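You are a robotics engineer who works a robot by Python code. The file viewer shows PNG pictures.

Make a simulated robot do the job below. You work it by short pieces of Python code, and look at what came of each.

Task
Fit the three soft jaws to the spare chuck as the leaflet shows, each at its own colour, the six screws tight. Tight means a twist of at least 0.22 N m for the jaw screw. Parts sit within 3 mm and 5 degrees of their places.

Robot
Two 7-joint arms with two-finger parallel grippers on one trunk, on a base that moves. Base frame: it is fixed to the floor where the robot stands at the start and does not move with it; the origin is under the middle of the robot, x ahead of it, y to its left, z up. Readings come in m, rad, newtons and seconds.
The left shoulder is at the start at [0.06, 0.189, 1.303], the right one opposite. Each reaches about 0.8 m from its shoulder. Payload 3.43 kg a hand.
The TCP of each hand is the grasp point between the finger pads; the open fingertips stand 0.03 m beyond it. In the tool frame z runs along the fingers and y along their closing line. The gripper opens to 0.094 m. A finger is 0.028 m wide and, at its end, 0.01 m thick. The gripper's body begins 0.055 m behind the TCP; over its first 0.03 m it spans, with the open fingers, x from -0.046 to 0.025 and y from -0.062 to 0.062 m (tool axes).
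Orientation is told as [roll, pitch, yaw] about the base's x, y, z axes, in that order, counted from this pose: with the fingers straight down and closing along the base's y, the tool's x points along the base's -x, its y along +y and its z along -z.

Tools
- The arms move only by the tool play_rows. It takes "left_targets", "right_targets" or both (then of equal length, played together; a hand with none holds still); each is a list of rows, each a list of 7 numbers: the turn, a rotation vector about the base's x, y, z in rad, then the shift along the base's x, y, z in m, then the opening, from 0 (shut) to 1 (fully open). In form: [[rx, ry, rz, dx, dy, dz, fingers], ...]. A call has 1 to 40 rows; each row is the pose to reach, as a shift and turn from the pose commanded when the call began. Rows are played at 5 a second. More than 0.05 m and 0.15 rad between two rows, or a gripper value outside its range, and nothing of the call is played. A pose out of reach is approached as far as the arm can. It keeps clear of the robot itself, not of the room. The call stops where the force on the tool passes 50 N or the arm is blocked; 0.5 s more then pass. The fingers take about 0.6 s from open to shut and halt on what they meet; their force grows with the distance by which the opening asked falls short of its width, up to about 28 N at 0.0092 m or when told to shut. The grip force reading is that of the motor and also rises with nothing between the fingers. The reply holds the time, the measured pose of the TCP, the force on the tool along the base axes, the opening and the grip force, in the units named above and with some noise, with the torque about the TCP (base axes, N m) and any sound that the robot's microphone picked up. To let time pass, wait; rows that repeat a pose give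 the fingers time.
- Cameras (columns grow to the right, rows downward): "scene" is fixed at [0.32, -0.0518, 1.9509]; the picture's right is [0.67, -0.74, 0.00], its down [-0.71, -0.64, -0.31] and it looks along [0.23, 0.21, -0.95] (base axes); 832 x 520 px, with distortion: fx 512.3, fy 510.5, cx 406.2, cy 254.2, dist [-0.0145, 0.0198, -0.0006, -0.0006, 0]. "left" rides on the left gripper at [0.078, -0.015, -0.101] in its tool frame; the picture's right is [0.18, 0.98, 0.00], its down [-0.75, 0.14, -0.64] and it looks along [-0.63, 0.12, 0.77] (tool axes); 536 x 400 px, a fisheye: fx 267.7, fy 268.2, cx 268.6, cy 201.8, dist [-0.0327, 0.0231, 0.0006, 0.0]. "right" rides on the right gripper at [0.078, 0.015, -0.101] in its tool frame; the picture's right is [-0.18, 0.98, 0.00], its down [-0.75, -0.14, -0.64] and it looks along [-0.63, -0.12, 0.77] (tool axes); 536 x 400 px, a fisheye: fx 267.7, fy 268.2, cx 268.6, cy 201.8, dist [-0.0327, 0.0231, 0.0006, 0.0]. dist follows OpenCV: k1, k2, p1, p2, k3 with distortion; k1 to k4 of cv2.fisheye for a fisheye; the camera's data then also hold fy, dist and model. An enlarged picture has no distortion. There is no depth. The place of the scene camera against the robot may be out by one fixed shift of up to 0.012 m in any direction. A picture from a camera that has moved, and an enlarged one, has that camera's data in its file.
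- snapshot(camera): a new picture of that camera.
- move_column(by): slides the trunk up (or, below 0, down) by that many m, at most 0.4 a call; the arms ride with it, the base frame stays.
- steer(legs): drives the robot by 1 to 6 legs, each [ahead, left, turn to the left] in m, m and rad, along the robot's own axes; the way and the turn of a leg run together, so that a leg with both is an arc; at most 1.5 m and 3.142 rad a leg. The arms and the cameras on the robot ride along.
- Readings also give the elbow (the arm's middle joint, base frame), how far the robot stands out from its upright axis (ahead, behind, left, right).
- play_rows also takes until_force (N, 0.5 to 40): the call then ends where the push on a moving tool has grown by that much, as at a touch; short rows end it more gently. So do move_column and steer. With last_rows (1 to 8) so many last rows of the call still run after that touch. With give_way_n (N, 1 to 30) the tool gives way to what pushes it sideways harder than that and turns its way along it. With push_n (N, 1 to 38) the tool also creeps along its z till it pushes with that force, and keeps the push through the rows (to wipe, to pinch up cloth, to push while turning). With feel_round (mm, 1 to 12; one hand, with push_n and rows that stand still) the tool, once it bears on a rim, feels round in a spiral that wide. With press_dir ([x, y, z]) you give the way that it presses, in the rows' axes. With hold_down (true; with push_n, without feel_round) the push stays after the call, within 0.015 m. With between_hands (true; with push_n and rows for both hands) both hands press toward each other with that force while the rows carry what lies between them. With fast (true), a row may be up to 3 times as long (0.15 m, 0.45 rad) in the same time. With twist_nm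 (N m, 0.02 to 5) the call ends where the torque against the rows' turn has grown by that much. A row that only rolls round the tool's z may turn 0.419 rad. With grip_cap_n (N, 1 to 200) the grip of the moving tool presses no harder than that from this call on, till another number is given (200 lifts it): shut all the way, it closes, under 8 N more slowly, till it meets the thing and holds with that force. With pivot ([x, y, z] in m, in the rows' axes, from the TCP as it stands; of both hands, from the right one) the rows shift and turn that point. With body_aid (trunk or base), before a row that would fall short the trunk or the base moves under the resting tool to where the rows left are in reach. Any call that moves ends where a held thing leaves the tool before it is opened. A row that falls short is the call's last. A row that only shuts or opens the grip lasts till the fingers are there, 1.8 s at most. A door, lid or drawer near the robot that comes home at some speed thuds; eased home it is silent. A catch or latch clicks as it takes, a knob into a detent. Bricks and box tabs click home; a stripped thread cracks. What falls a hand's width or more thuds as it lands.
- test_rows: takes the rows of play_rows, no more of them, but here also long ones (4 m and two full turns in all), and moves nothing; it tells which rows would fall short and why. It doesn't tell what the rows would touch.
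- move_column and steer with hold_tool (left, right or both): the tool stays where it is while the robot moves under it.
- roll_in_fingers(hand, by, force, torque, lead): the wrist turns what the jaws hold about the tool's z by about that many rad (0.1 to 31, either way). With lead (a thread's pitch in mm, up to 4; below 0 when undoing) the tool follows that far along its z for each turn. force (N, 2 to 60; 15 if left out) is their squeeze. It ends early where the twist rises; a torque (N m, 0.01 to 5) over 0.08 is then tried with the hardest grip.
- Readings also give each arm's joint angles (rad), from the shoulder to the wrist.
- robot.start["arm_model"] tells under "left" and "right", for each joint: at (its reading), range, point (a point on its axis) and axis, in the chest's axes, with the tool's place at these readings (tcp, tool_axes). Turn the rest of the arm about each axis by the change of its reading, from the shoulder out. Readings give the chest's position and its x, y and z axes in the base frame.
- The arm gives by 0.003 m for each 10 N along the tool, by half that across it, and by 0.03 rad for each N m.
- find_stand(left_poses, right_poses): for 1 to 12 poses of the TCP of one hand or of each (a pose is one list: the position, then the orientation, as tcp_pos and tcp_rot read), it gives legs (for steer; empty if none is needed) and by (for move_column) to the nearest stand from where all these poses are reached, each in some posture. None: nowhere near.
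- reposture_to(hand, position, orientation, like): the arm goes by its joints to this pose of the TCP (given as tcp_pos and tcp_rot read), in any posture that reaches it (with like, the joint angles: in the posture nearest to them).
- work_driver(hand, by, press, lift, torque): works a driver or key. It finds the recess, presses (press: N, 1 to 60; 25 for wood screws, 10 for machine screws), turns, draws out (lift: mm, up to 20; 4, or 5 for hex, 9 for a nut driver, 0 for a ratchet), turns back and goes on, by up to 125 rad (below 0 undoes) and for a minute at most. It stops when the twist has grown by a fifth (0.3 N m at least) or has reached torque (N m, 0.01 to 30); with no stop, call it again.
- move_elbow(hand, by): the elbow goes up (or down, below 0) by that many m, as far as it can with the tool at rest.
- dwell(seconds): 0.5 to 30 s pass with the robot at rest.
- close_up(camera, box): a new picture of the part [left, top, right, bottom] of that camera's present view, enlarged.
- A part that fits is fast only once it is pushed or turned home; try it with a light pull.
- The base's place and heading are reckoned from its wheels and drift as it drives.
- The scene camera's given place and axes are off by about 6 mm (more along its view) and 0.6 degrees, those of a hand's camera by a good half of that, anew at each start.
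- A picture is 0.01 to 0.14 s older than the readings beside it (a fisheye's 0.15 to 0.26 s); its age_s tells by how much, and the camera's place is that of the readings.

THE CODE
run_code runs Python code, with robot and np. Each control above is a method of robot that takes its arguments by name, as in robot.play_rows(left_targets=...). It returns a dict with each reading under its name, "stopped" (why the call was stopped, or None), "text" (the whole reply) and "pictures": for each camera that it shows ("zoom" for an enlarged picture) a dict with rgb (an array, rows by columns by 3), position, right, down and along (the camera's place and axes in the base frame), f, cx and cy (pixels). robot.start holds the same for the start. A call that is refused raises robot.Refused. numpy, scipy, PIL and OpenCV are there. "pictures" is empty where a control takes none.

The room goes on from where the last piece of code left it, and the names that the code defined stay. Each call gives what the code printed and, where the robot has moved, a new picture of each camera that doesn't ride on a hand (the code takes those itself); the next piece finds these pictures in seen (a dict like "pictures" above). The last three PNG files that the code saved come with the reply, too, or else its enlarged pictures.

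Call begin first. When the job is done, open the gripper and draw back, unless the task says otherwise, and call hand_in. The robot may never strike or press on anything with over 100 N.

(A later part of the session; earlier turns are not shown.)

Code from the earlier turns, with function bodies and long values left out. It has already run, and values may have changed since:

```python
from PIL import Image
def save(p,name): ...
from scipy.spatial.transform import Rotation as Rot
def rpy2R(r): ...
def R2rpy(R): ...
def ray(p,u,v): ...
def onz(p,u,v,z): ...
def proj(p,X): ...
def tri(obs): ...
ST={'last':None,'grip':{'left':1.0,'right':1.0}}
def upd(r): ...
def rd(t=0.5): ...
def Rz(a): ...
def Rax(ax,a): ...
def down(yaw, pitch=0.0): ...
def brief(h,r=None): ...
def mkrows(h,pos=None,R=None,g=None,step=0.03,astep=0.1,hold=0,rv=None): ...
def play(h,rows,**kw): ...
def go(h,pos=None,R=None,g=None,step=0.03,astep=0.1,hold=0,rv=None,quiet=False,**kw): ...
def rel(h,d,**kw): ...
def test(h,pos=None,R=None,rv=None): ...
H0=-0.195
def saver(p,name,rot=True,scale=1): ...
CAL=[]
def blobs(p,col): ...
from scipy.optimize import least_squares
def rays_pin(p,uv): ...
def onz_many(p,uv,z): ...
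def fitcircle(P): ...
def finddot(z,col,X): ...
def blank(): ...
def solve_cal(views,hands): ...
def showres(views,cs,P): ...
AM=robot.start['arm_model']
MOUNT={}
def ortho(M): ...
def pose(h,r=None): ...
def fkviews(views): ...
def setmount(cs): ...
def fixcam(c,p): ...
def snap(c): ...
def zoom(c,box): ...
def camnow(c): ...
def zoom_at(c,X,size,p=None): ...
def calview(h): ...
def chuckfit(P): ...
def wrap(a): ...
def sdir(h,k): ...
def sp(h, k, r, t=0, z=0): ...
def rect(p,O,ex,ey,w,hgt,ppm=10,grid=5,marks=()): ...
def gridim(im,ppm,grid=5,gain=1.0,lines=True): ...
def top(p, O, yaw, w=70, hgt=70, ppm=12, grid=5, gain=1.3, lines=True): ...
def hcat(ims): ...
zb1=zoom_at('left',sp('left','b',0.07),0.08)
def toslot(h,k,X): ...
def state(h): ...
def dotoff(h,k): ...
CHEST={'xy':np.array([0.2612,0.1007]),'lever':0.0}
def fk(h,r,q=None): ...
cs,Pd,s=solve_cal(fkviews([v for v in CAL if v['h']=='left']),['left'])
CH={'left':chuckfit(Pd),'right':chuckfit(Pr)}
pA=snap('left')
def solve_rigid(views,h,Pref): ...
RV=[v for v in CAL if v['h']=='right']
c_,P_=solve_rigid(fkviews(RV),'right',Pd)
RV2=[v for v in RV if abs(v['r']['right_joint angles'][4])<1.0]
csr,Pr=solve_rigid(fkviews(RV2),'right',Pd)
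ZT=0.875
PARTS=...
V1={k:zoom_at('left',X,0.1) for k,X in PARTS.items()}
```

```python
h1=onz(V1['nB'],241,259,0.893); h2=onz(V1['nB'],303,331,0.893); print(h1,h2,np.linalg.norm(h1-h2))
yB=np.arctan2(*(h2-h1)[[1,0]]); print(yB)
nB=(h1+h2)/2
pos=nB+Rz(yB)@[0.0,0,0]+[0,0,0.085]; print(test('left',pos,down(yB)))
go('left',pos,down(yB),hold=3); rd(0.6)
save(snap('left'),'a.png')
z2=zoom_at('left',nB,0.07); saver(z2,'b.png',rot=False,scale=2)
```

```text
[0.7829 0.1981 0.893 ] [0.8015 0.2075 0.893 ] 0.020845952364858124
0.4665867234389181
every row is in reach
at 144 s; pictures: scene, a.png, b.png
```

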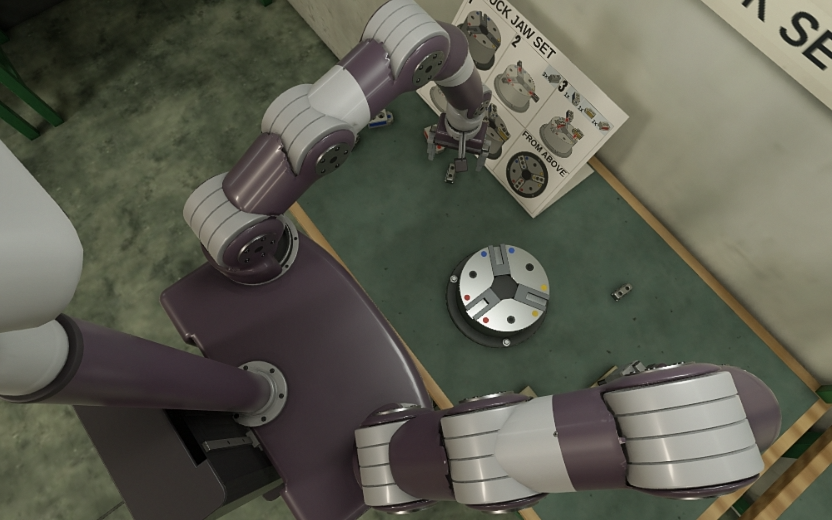

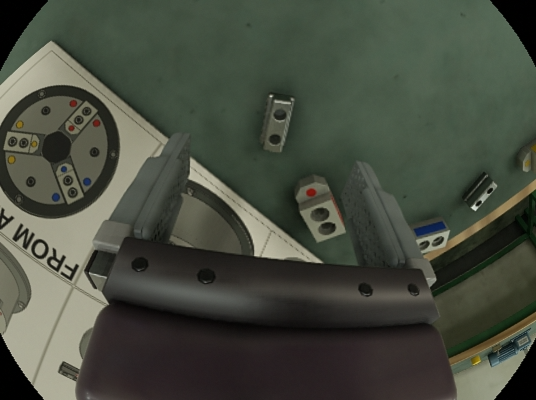

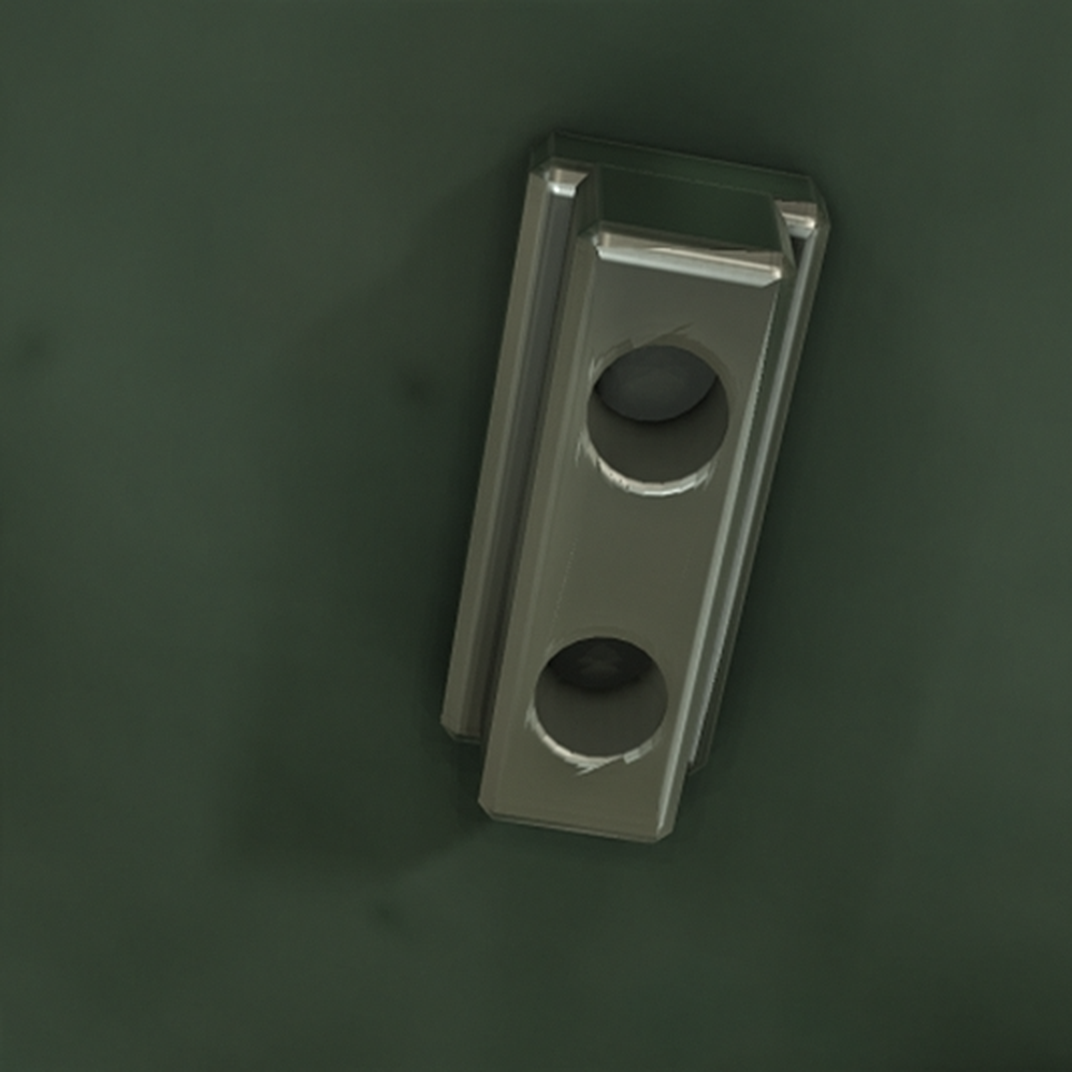

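```python
pB=snap('left')
A1=tri([(V1['nB'],241,259),(z2,658/2,413/2)]); A2=tri([(V1['nB'],303,331),(z2,601/2,696/2)]); print(A1,A2,np.linalg.norm(A1[0]-A2[0]))
print('leaflet corner',tri([(pA,77,211),(pB,52,41)]))
print('red dot',tri([(pA,262,211.5),(pB,311,192)]))
nB=(A1[0]+A2[0])/2; yB=np.arctan2(*(A2[0]-A1[0])[[1,0]]); print(nB,yB)
hcat([top(z2,nB,yB,40,60,14),top(V1['nB'],nB,yB,40,60,14)]).save('a.png')
# end face of the nut
e=np.array([np.cos(yB),np.sin(yB),0]); l=np.array([np.sin(yB),-np.cos(yB),0])
hcat([gridim(rect(z2,nB-e*0.021+[0,0,-0.01],l,[0,0,1],40,30,18),18,gain=1.6),gridim(rect(V1['nB'],nB-e*0.021+[0,0,-0.01],l,[0,0,1],40,30,18),18,gain=1.6)]).save('b.png')
a=CH['left']; 
zb1c=dict(zb1)
print(z2['position'],V1['nB']['position'])
```

```text
(array([0.7764, 0.2008, 0.9012]), [0.0004276496623667453, 0.00042764966236698504]) (array([0.7942, 0.21  , 0.9014]), [0.00042154247626711435, 0.00042154247626706844]) 0.019955820354509105
leaflet corner (array([0.8221, 0.0016, 0.8898]), [4.979848796746485e-05, 4.979848796746644e-05])
red dot (array([0.8178, 0.2686, 0.8946]), [0.00022203333269419257, 0.00022203333269409168])
[0.7853 0.2054 0.9013] 0.4752331412857069
[0.7254 0.1526 1.0801] [0.6171 0.2788 1.1203]
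at 144 s; pictures: a.png, b.png
```

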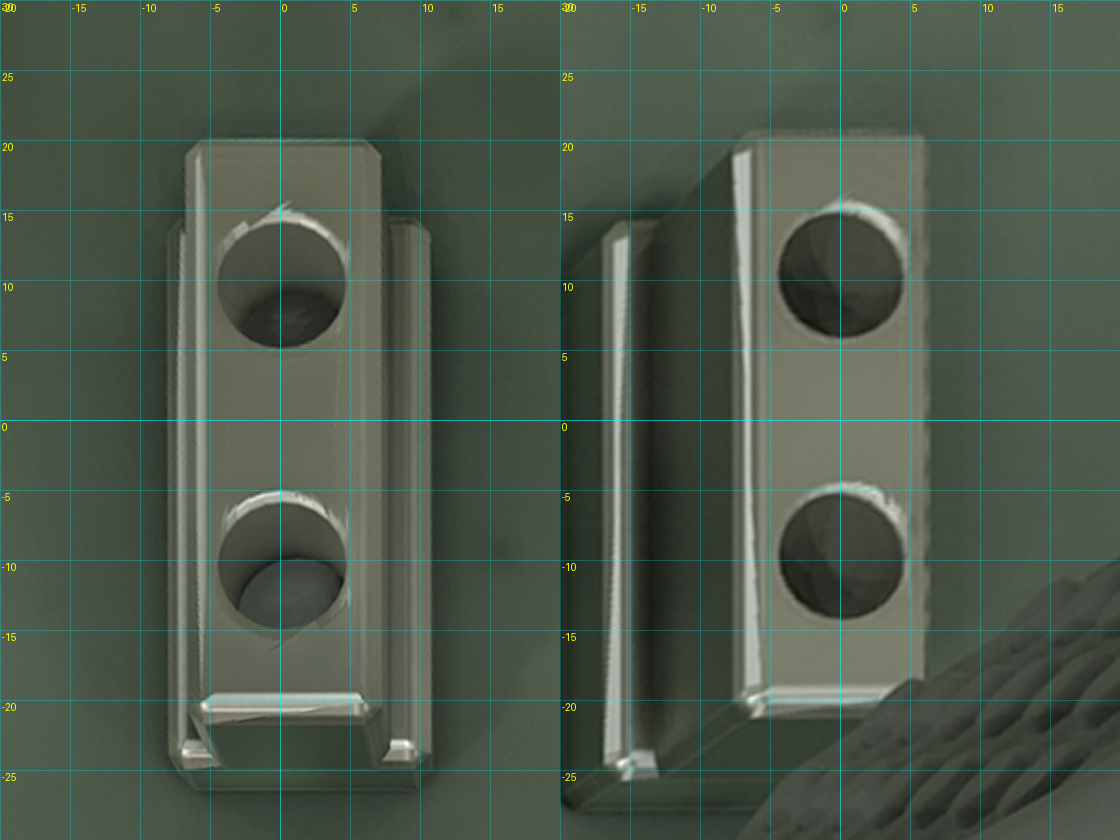

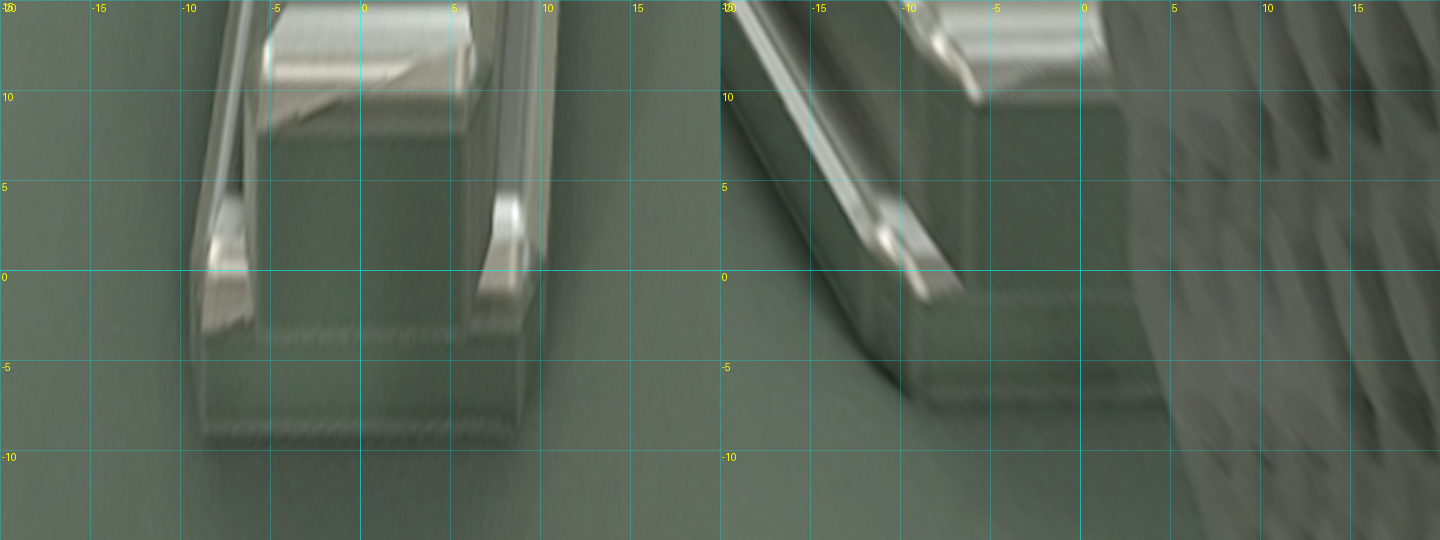

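```python
def T2W(h,x): p,R=pose(h); return p+R@np.array(x,float)
def padview(h,w):
    ims=[]; p,R=pose(h)
    for s in (-1,1):
        z=zoom_at(h,T2W(h,[0,s*w/2,0.008]),0.075)
        ims.append(gridim(rect(z,T2W(h,[0,s*w/2,0.01]),R[:,0],-R[:,2],50,70,12),12,gain=1.6))
    return hcat(ims)
padview('left',0.094).save('a.png')
go('left',g=0.15,hold=4); rd(0.6); brief('left')
z=zoom_at('left',T2W('left',[0,0,0.01]),0.07); saver(z,'b.png',scale=2)
p,R=pose('left')
hcat([gridim(rect(z,T2W('left',[x,0,0.01]),-R[:,1],-R[:,2],50,70,12),12,gain=1.6) for x in (0.014,0.007)]).save('c.png')
```

```text
left pos [0.7933 0.2039 0.9761] rot [0.001 0.004 0.467] F [-0.7, -0.1, 0.0] [0.14, -0.09, -0.02] T [-0.02, -0.03, 0.0] w 0.0147 gf 0.1 stop None
at 147 s; pictures: scene, a.png, b.png, c.png
```

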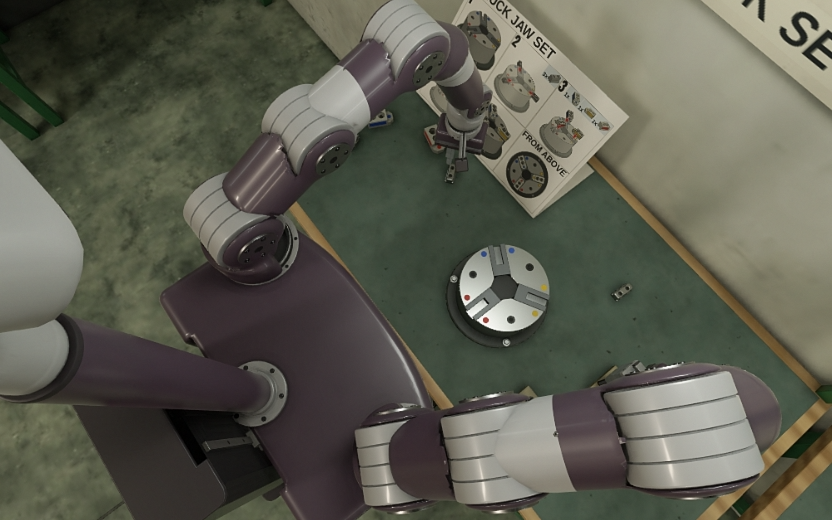

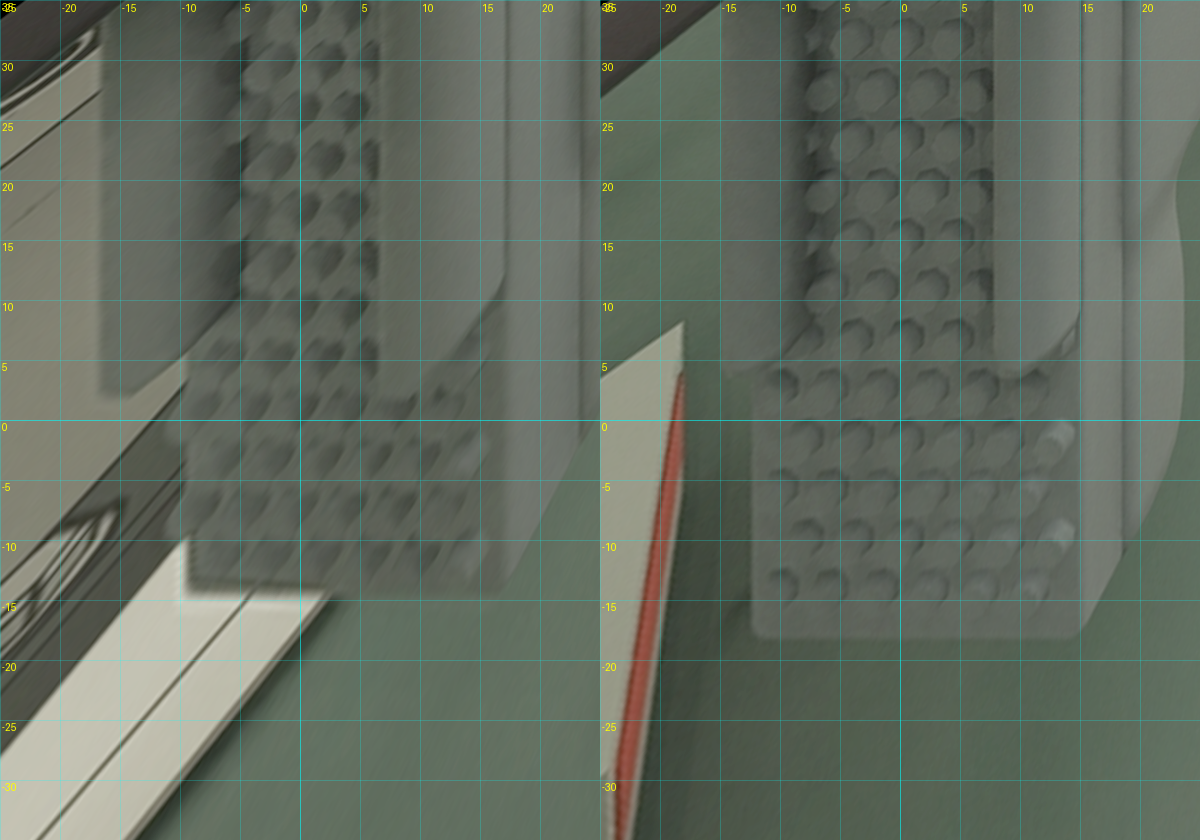

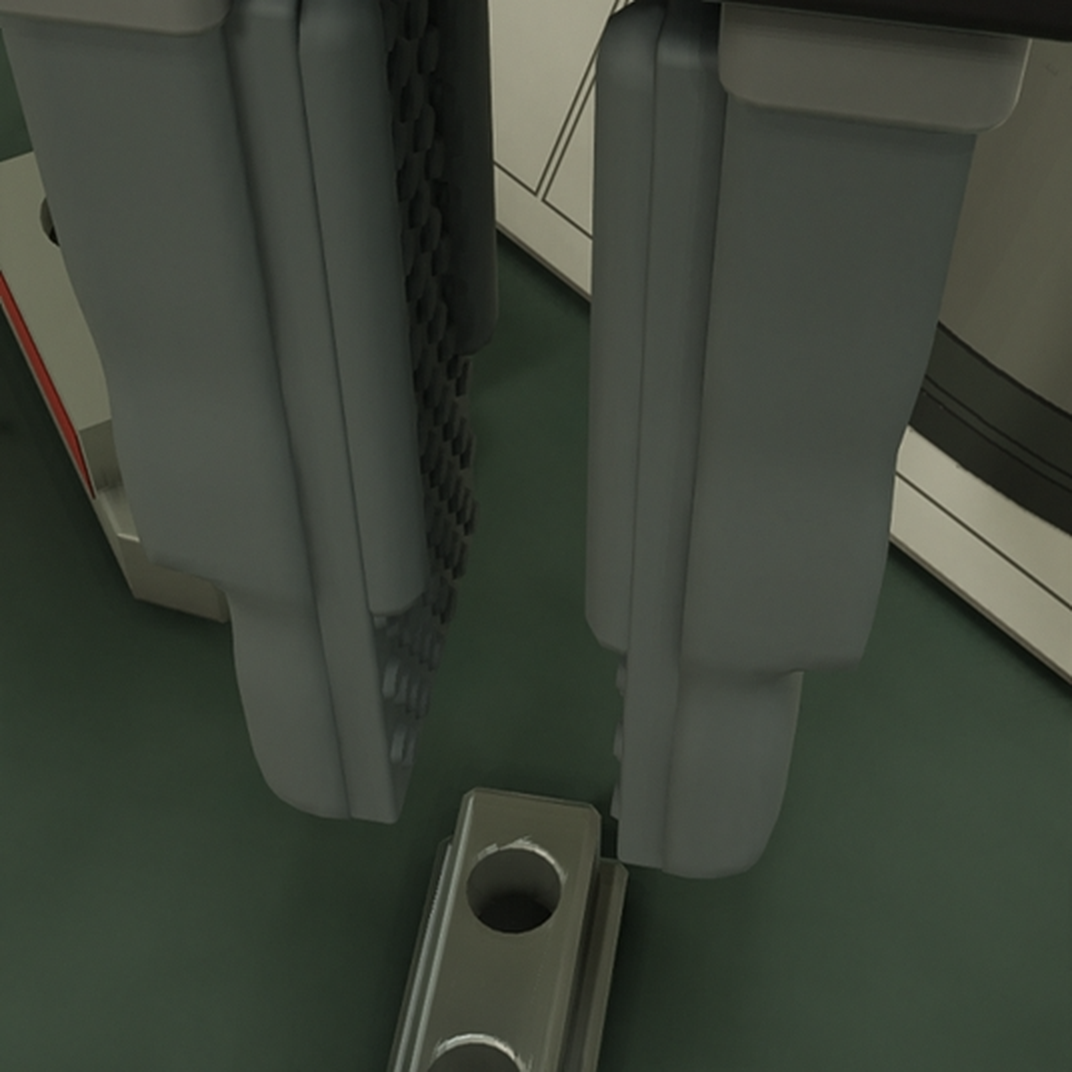

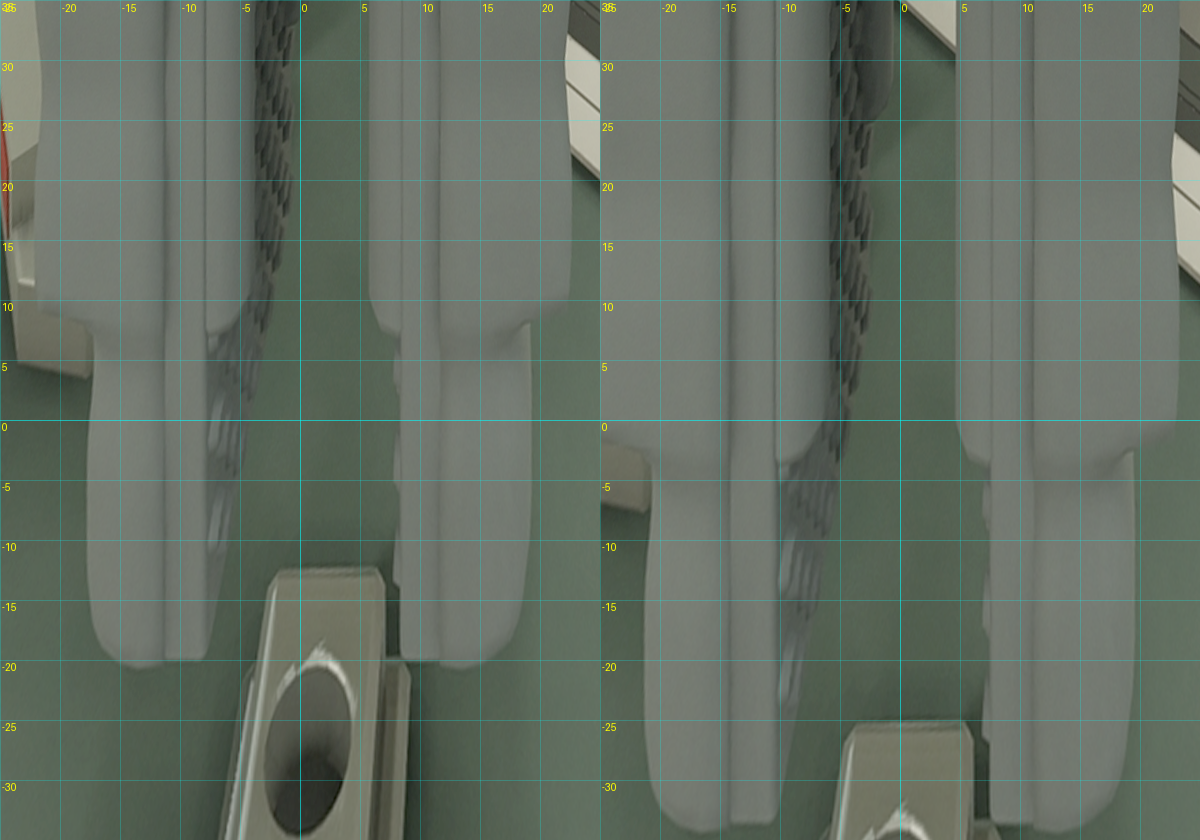

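```python
def err(h,pos,R):
    p,Rc=pose(h); return np.array(pos)-p,Rot.from_matrix(R@Rc.T).as_rotvec()
def settle(h,pos,R,tol=0.0003,atol=0.004,n=5,verbose=False,**kw):
    for i in range(n):
        e,a=err(h,pos,R)
        if verbose: print('  err',e*1000,a*1000)
        if np.linalg.norm(e)<tol and np.linalg.norm(a)<atol: break
        r=go(h,pos,R,hold=2,**kw)
        if r['stopped']: break
        rd(0.5)
    e,a=err(h,pos,R); print('settled',h,i,'err mm',np.round(e*1000,2),'mrad',np.round(a*1000,1))
nB=onz(z2,(658+601)/4,(413+696)/4,0.9013); nB=(onz(z2,658/2,413/2,0.9013)+onz(z2,601/2,696/2,0.9013))/2; print(nB)
def along(yaw): return np.array([np.cos(yaw),np.sin(yaw),0])
def leftof(yaw): return np.array([-np.sin(yaw),np.cos(yaw),0])
go('left',g=0.36,hold=1)
gp=nB-along(yB)*0.018+[0,0,0.0205]
settle('left',gp+[0,0,0.016],down(yB),verbose=True)
z3=zoom_at('left',nB,0.07); top(z3,nB,yB,50,60,14).save('a.png'); brief('left')
```

```text
[0.7849 0.2051 0.9013]
  err [-22.3495  -6.5163 -41.0054] [-1.3151 -4.4629 11.587 ]
  err [-0.3962 -0.1606 -0.9908] [-0.8636  6.6452  0.363 ]
  err [-0.008  -0.1923  0.5668] [ 4.0651 -1.2895 -0.6678]
  err [-0.008  -0.1923  0.5668] [ 4.0651 -1.2895 -0.6678]
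  err [-0.5537  0.2194 -0.9459] [-8.9347 -0.8378  1.3247]
settled left 4 err mm [0.64 0.19 0.32] mrad [-3.2  2.1  0.1]
left pos [0.7712 0.1979 0.9356] rot [ 0.001 -0.003  0.475] F [-0.7, 0.2, 0.5] [-0.05, 0.22, -0.02] T [0.02, 0.03, 0.01] w 0.0337 gf 0.1 stop None
at 154 s; pictures: scene, a.png
```

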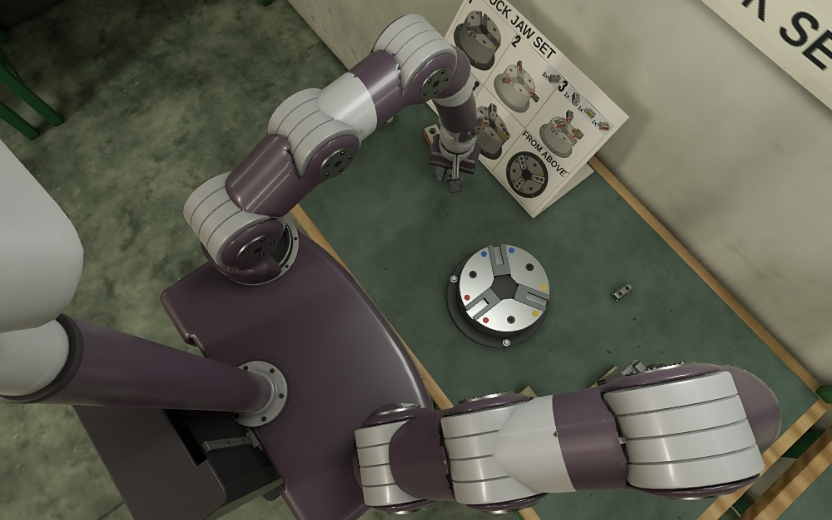

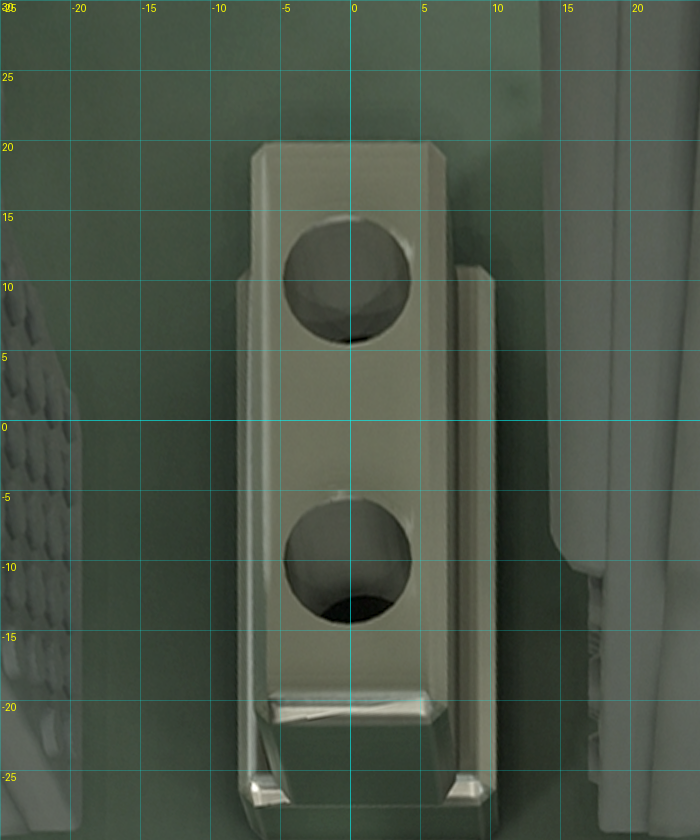

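```python
go('left',gp,down(yB),step=0.004,hold=2,until_force=5); rd(0.5); print(err('left',gp,down(yB)))
go('left',g=0.2,hold=1)
go('left',g=0.0,hold=3); rd(0.5); brief('left'); gpose=pose('left'); print(err('left',gp,down(yB)))
z3=zoom_at('left',nB,0.07)
rel('left',[0,0,0.03],step=0.01,hold=1); rd(0.5); brief('left')
def inhand(h,ztop,xc=-0.018,w=50,hgt=70,size=0.07):
    p,R=pose(h); O=T2W(h,[xc,0,ztop]); z=zoom_at(h,O,size)
    return gridim(rect(z,O,-R[:,1],-R[:,0],w,hgt,12),12,gain=1.4),z
ztop=(gpose[1].T@(nB-gpose[0])); print('nut top centre in tool',ztop)
im,z4=inhand('left',ztop[2])
hcat([top(z3,nB,yB,50,70,12),im]).save('a.png')
```

```text
(array([-0.0011,  0.    , -0.0004]), array([ 0.0019, -0.003 ,  0.001 ]))
left pos [0.7717 0.1979 0.9201] rot [-0.002  0.004  0.475] F [0.2, -0.1, -0.4] [0.25, -0.02, -0.08] T [-0.02, 0.02, -0.01] w 0.0134 gf 27.7 stop None
(array([0.0002, 0.0003, 0.0004]), array([ 0.0042, -0.0044, -0.0006]))
left pos [0.7702 0.1995 0.9488] rot [-0.002  0.004  0.475] F [0.5, -0.2, -1.0] [-0.06, -0.02, -0.97] T [0.03, 0.03, 0.0] w 0.0134 gf 28.2 stop None
nut top centre in tool [-0.0184  0.0002  0.02  ]
at 160 s; pictures: scene, a.png
```

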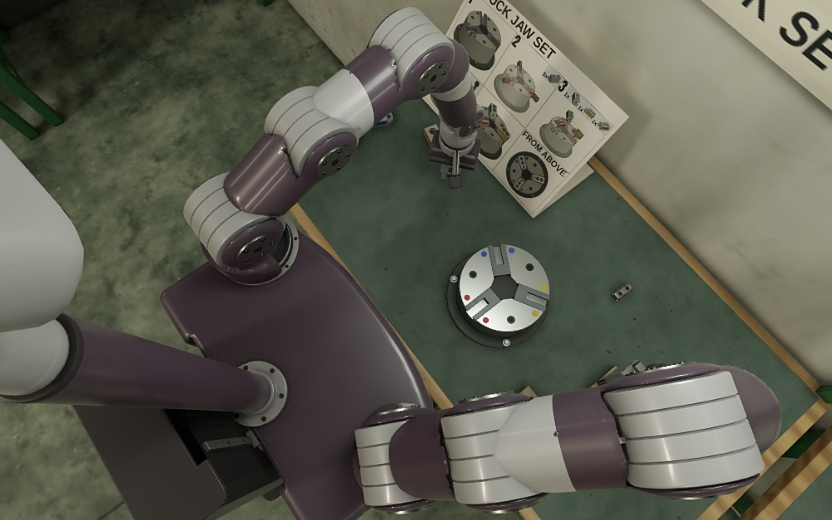

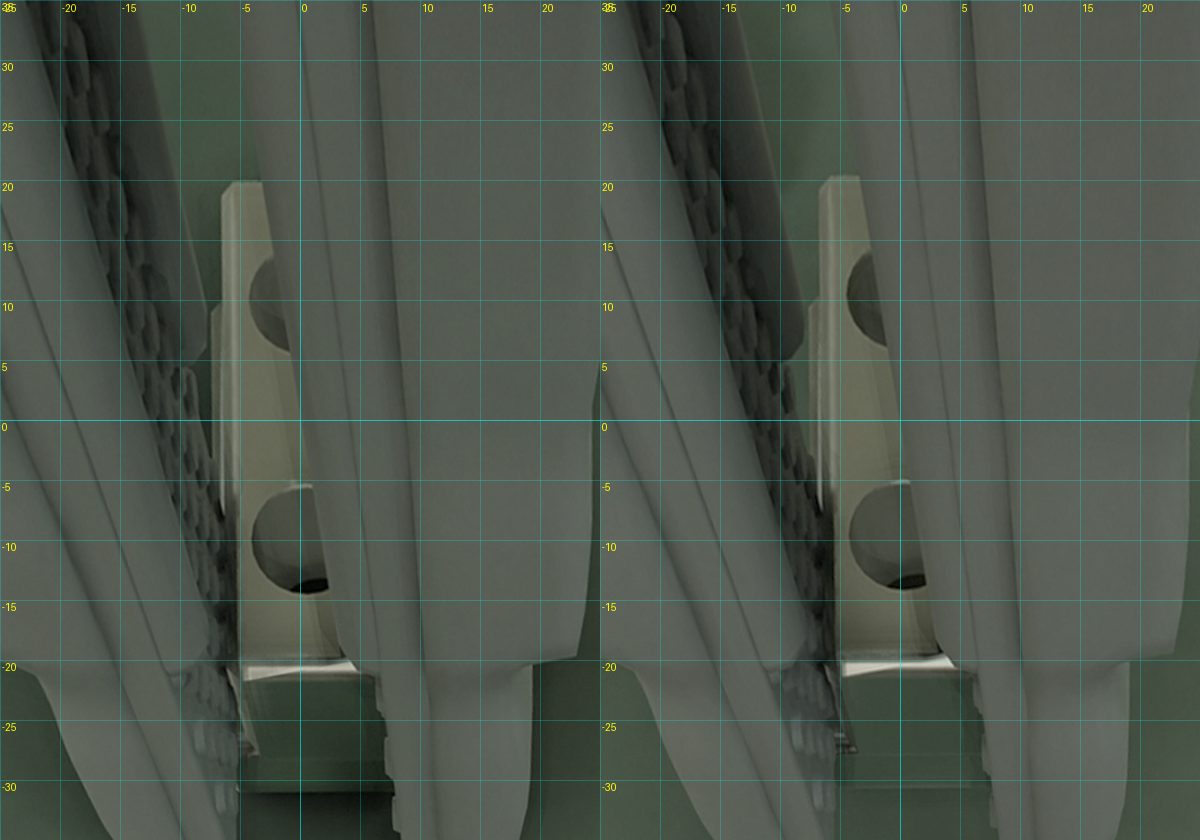

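```python
go('left',[0.72,0.17,1.06],down(0.2))
yb=wrap(sdir('left','b')+np.pi)
go('left',sp('left','b',0.1156,0,0.075),down(yb),hold=1)
go('left',sp('left','b',0.1156,0,0.047),down(yb),step=0.01,hold=2); rd(0.6)
def sl(h,k):
    r=ST['last']; p,R=pose(h); a=sdir(h,k); F=np.array(r.get(h+'_mean force',r[h+'_wrist_force'])); T=np.array(r[h+'_wrist_torque'])
    B=np.array([[np.cos(a),np.sin(a),0],[np.sin(a),-np.cos(a),0],[0,0,1]])
    print('rtz',np.round(toslot(h,k,p),2),'read',np.round(toslot(h,k,r[h+'_tcp_pos']),2),'rot mrad',np.round(B@Rot.from_matrix(R@down(a+np.pi).T).as_rotvec()*1000,1),'F',np.round(B@F,2),'T',np.round(B@T,3),'w',r[h+'_gripper_width'],r['stopped'] or '')
sl('left','b')
r=rel('left',[0,0,-0.010],step=0.0005,until_force=2); sl('left','b'); rd(0.6); sl('left','b')
z=zoom_at('left',sp('left','b',0.085),0.09); saver(z,'a.png',scale=2)
```

```text
rtz [115.22  -0.56  47.55] read [117.57   0.61  45.57] rot mrad [ 0.5 -3.3  1.9] F [-0.05  0.   -0.77] T [0. 0. 0.] w 0.0134 
STOPPED stopped in row 12 (left hand): the force on the tool changed by as much as was asked; the commanded pose now lies on the row's line, as far along as the tool got
rtz [116.02   0.12  42.21] read [118.82   2.05  40.87] rot mrad [ 1.4 -3.7  2.8] F [-0.73  1.29  0.4 ] T [ 0.015 -0.013  0.01 ] w 0.0134 stopped in row 12 (left hand): the force on the tool changed by as much as was asked; the commanded pose now lies on the row's line, as far along as the tool got
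rtz [116.08   0.28  41.97] read [118.82   2.05  40.87] rot mrad [ 1.4 -3.7  2.8] F [-0.19 -0.07 -0.47] T [ 0.013  0.015 -0.01 ] w 0.0134
at 172 s; pictures: scene, a.png
```

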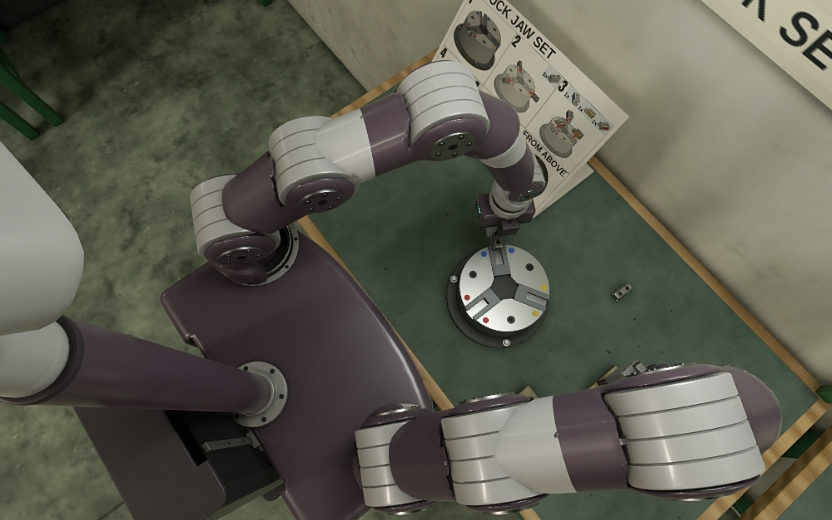

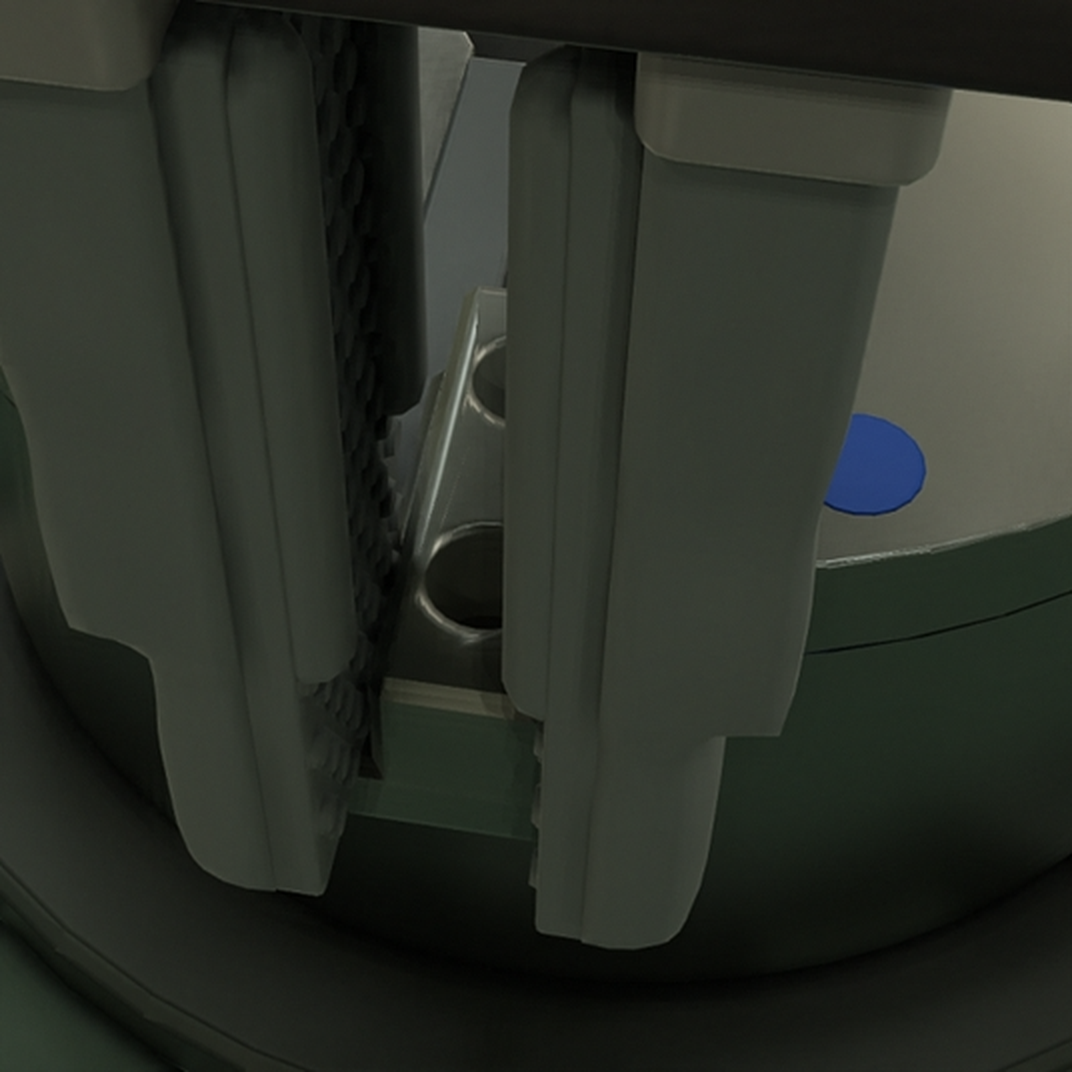

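```python
def nudge(h,d,hold=2,**kw):
    row=[0,0,0,*map(float,d),float(ST['grip'][h])]
    return play(h,[row]*(1+hold),**kw)
for i in range(3):
    nudge('left',[0,0,-0.0005]); rd(0.6); sl('left','b')
    if ST['last']['left_mean force'][2]>2.5: break
blank()
```

```text
rtz [116.08   0.28  41.97] read [118.82   2.05  40.87] rot mrad [ 1.4 -3.7  2.8] F [-0.4  -0.34 -0.38] T [0.027 0.016 0.03 ] w 0.0134 
rtz [115.84   0.85  41.79] read [118.66   2.32  40.77] rot mrad [ 0.9 -5.4  2.4] F [ 0.68 -0.28  2.38] T [ 0.042  0.003 -0.02 ] w 0.0134 
rtz [115.79   0.87  41.79] read [118.66   2.32  40.77] rot mrad [ 0.9 -5.4  2.4] F [ 0.56 -0.31  2.23] T [ 0.025 -0.048 -0.01 ] w 0.0134
at 176 s; pictures: scene, z.png
```

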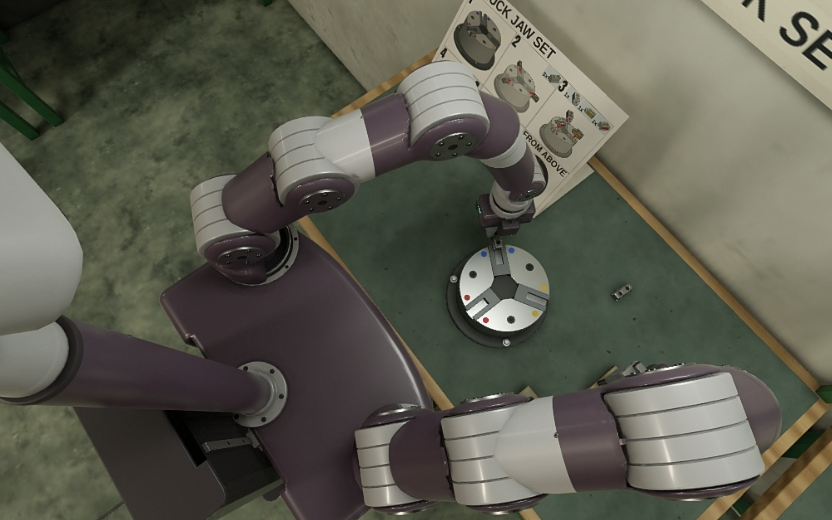

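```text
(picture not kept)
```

```python
rel('left',[0,0,0.004],step=0.004)
go('left',sp('left','b',0.142,0,0.046),down(yb),step=0.01,hold=1)
go('left',sp('left','b',0.142,0,0.027),down(yb),step=0.008,hold=2); rd(0.5); sl('left','b')
go('left',sp('left','b',0.136,0,0.027),down(yb),step=0.003,hold=2); rd(0.5); sl('left','b')
go('left',sp('left','b',0.131,0,0.027),down(yb),step=0.003,hold=2); rd(0.5); sl('left','b')
z=zoom_at('left',sp('left','b',0.09,0,0.003),0.06); top(z,sp('left','b',0.09,0,0.003),yb,70,70).save('a.png')
```

```text
rtz [141.5   -1.31  25.98] read [144.18   0.31  24.37] rot mrad [ 5.3 -3.2  1.1] F [ 0.36  0.27 -1.16] T [ 0.015 -0.013  0.   ] w 0.0134 
rtz [135.2   -0.55  26.64] read [138.19   0.73  25.47] rot mrad [-2.8 -3.7  0.8] F [ 0.02 -0.05 -0.89] T [ 0.004  0.05  -0.01 ] w 0.0134 
rtz [131.22   0.29  26.36] read [133.63   1.12  24.07] rot mrad [-3.3  6.   1.7] F [-0.11  0.51 -0.99] T [ 0.013  0.015 -0.06 ] w 0.0134
at 182 s; pictures: scene, a.png
```

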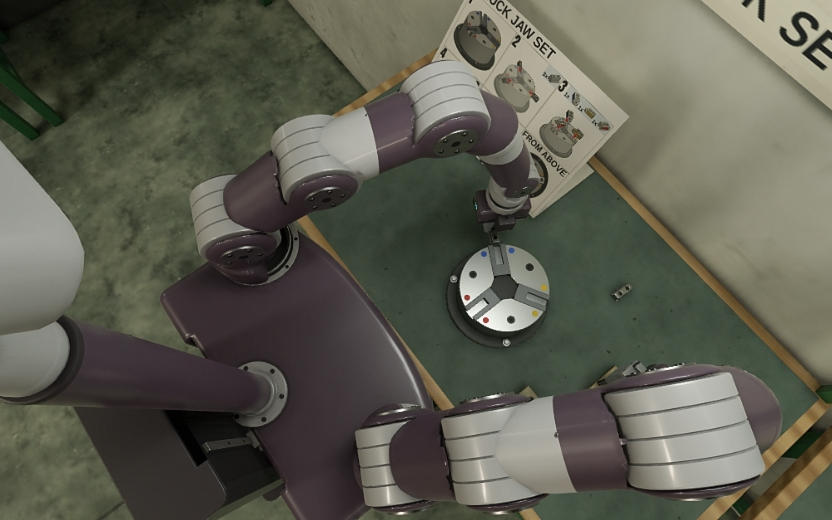

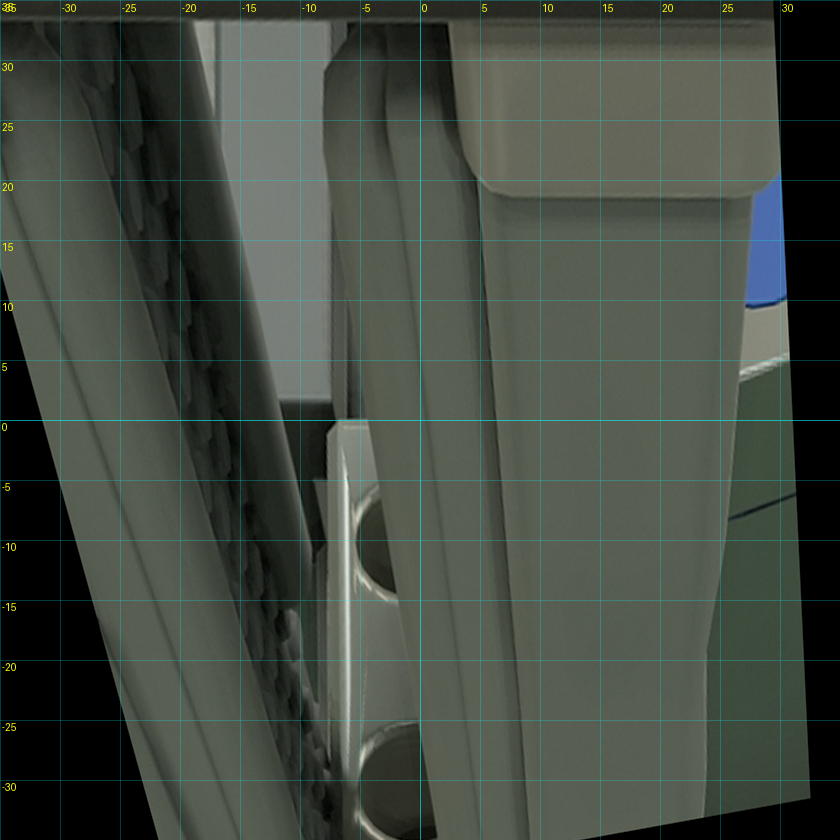

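```python
e=sp('left','b',0.123,0,0.0268)-pose('left')[0]
r=rel('left',e,step=0.001,hold=1,until_force=6); rd(0.5); sl('left','b')
if not r['stopped']:
    r=rel('left',-along(sdir('left','b'))*(toslot('left','b',pose('left')[0])[0]-104.5)/1000,step=0.002,hold=1,until_force=6); rd(0.5); sl('left','b')
z=zoom_at('left',sp('left','b',0.08,0,0.003),0.08); saver(z,'a.png',scale=2)
```

```text
rtz [124.09  -0.48  26.96] read [126.18   1.22  25.17] rot mrad [0.1 9.6 0.6] F [ 0.41 -0.55 -3.76] T [ 0.042  0.109 -0.03 ] w 0.0134 
rtz [104.6   -0.15  27.46] read [106.81   1.48  26.17] rot mrad [-0.4  7.9  2.2] F [ 0.12 -0.45 -3.64] T [ 0.056  0.11  -0.01 ] w 0.0134
at 188 s; pictures: scene, a.png
```

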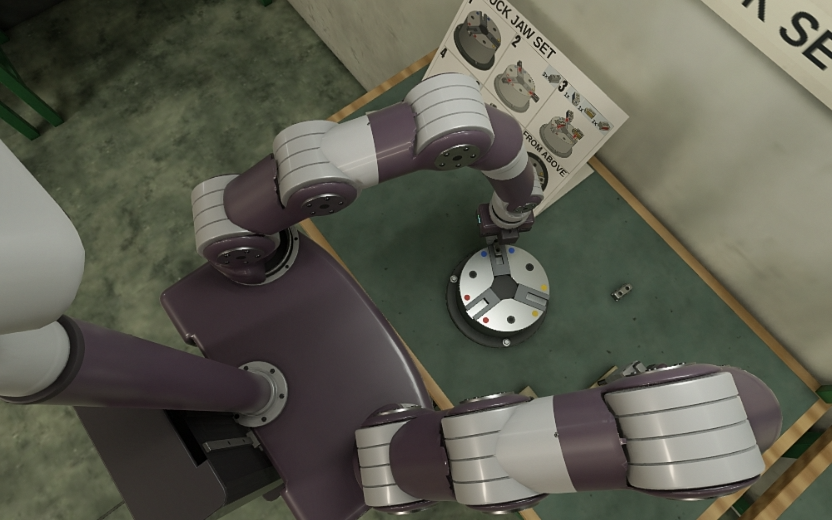

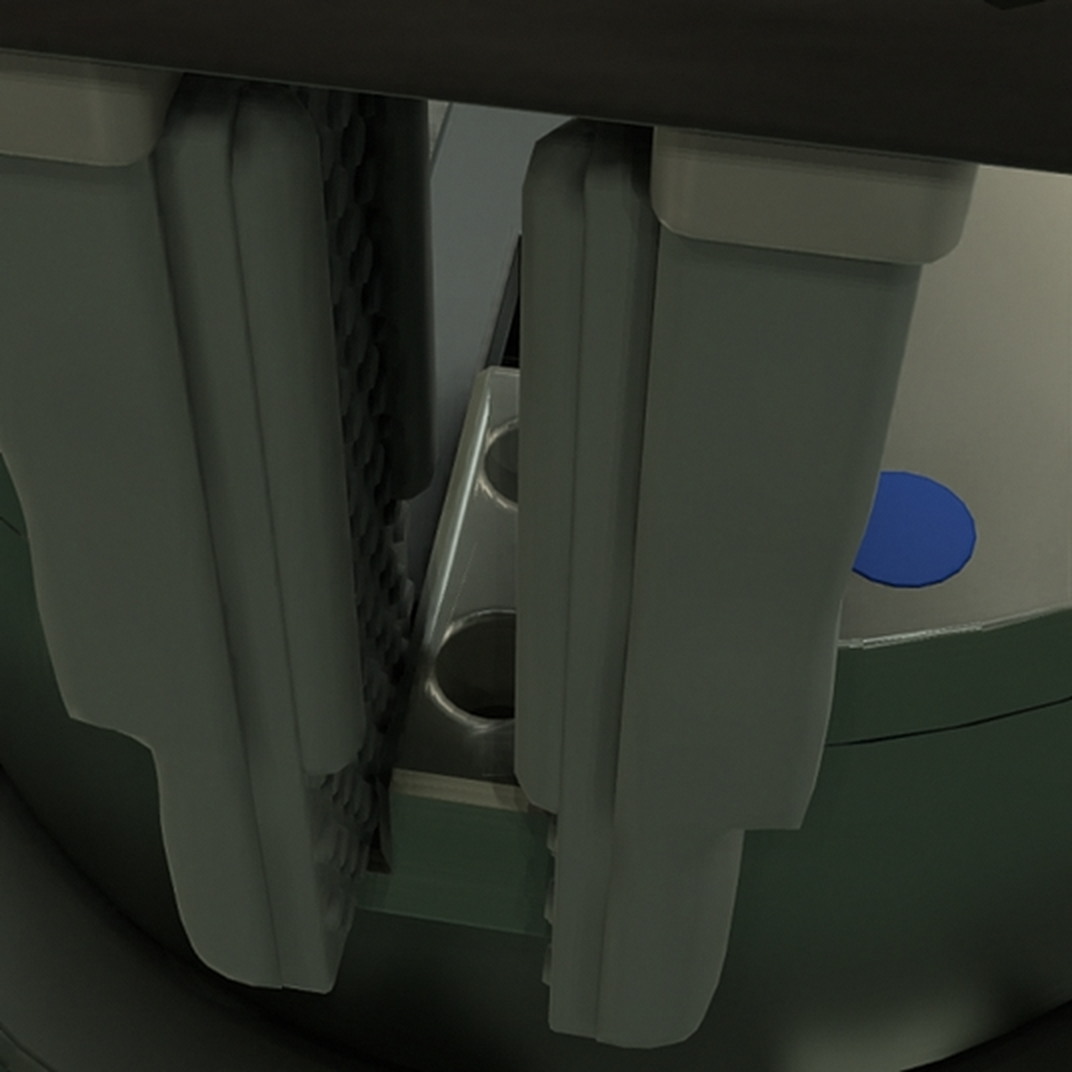

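```python
nudge('left',[0,0,-0.001]); rd(0.5); sl('left','b')
go('left',g=0.32,hold=3); sl('left','b')
go('left',sp('left','b',0.130,0,0.027),down(yb),step=0.008,hold=1); rd(0.5)
z=zoom_at('left',sp('left','b',0.08,0,0.005),0.08); top(z,sp('left','b',0.08,0,0.005),yb,60,80).save('a.png')
```

```text
rtz [104.5    0.15  26.92] read [106.67   1.47  26.07] rot mrad [-0.8  6.2 -1.1] F [ 0.12 -1.16 -0.37] T [ 0.027  0.016 -0.04 ] w 0.0134 
rtz [104.05   0.39  26.85] read [106.59   1.53  25.87] rot mrad [-0.6  6.2 -0.1] F [-0.21 -0.19 -0.2 ] T [0.006 0.022 0.03 ] w 0.0298
at 192 s; pictures: scene, a.png
```

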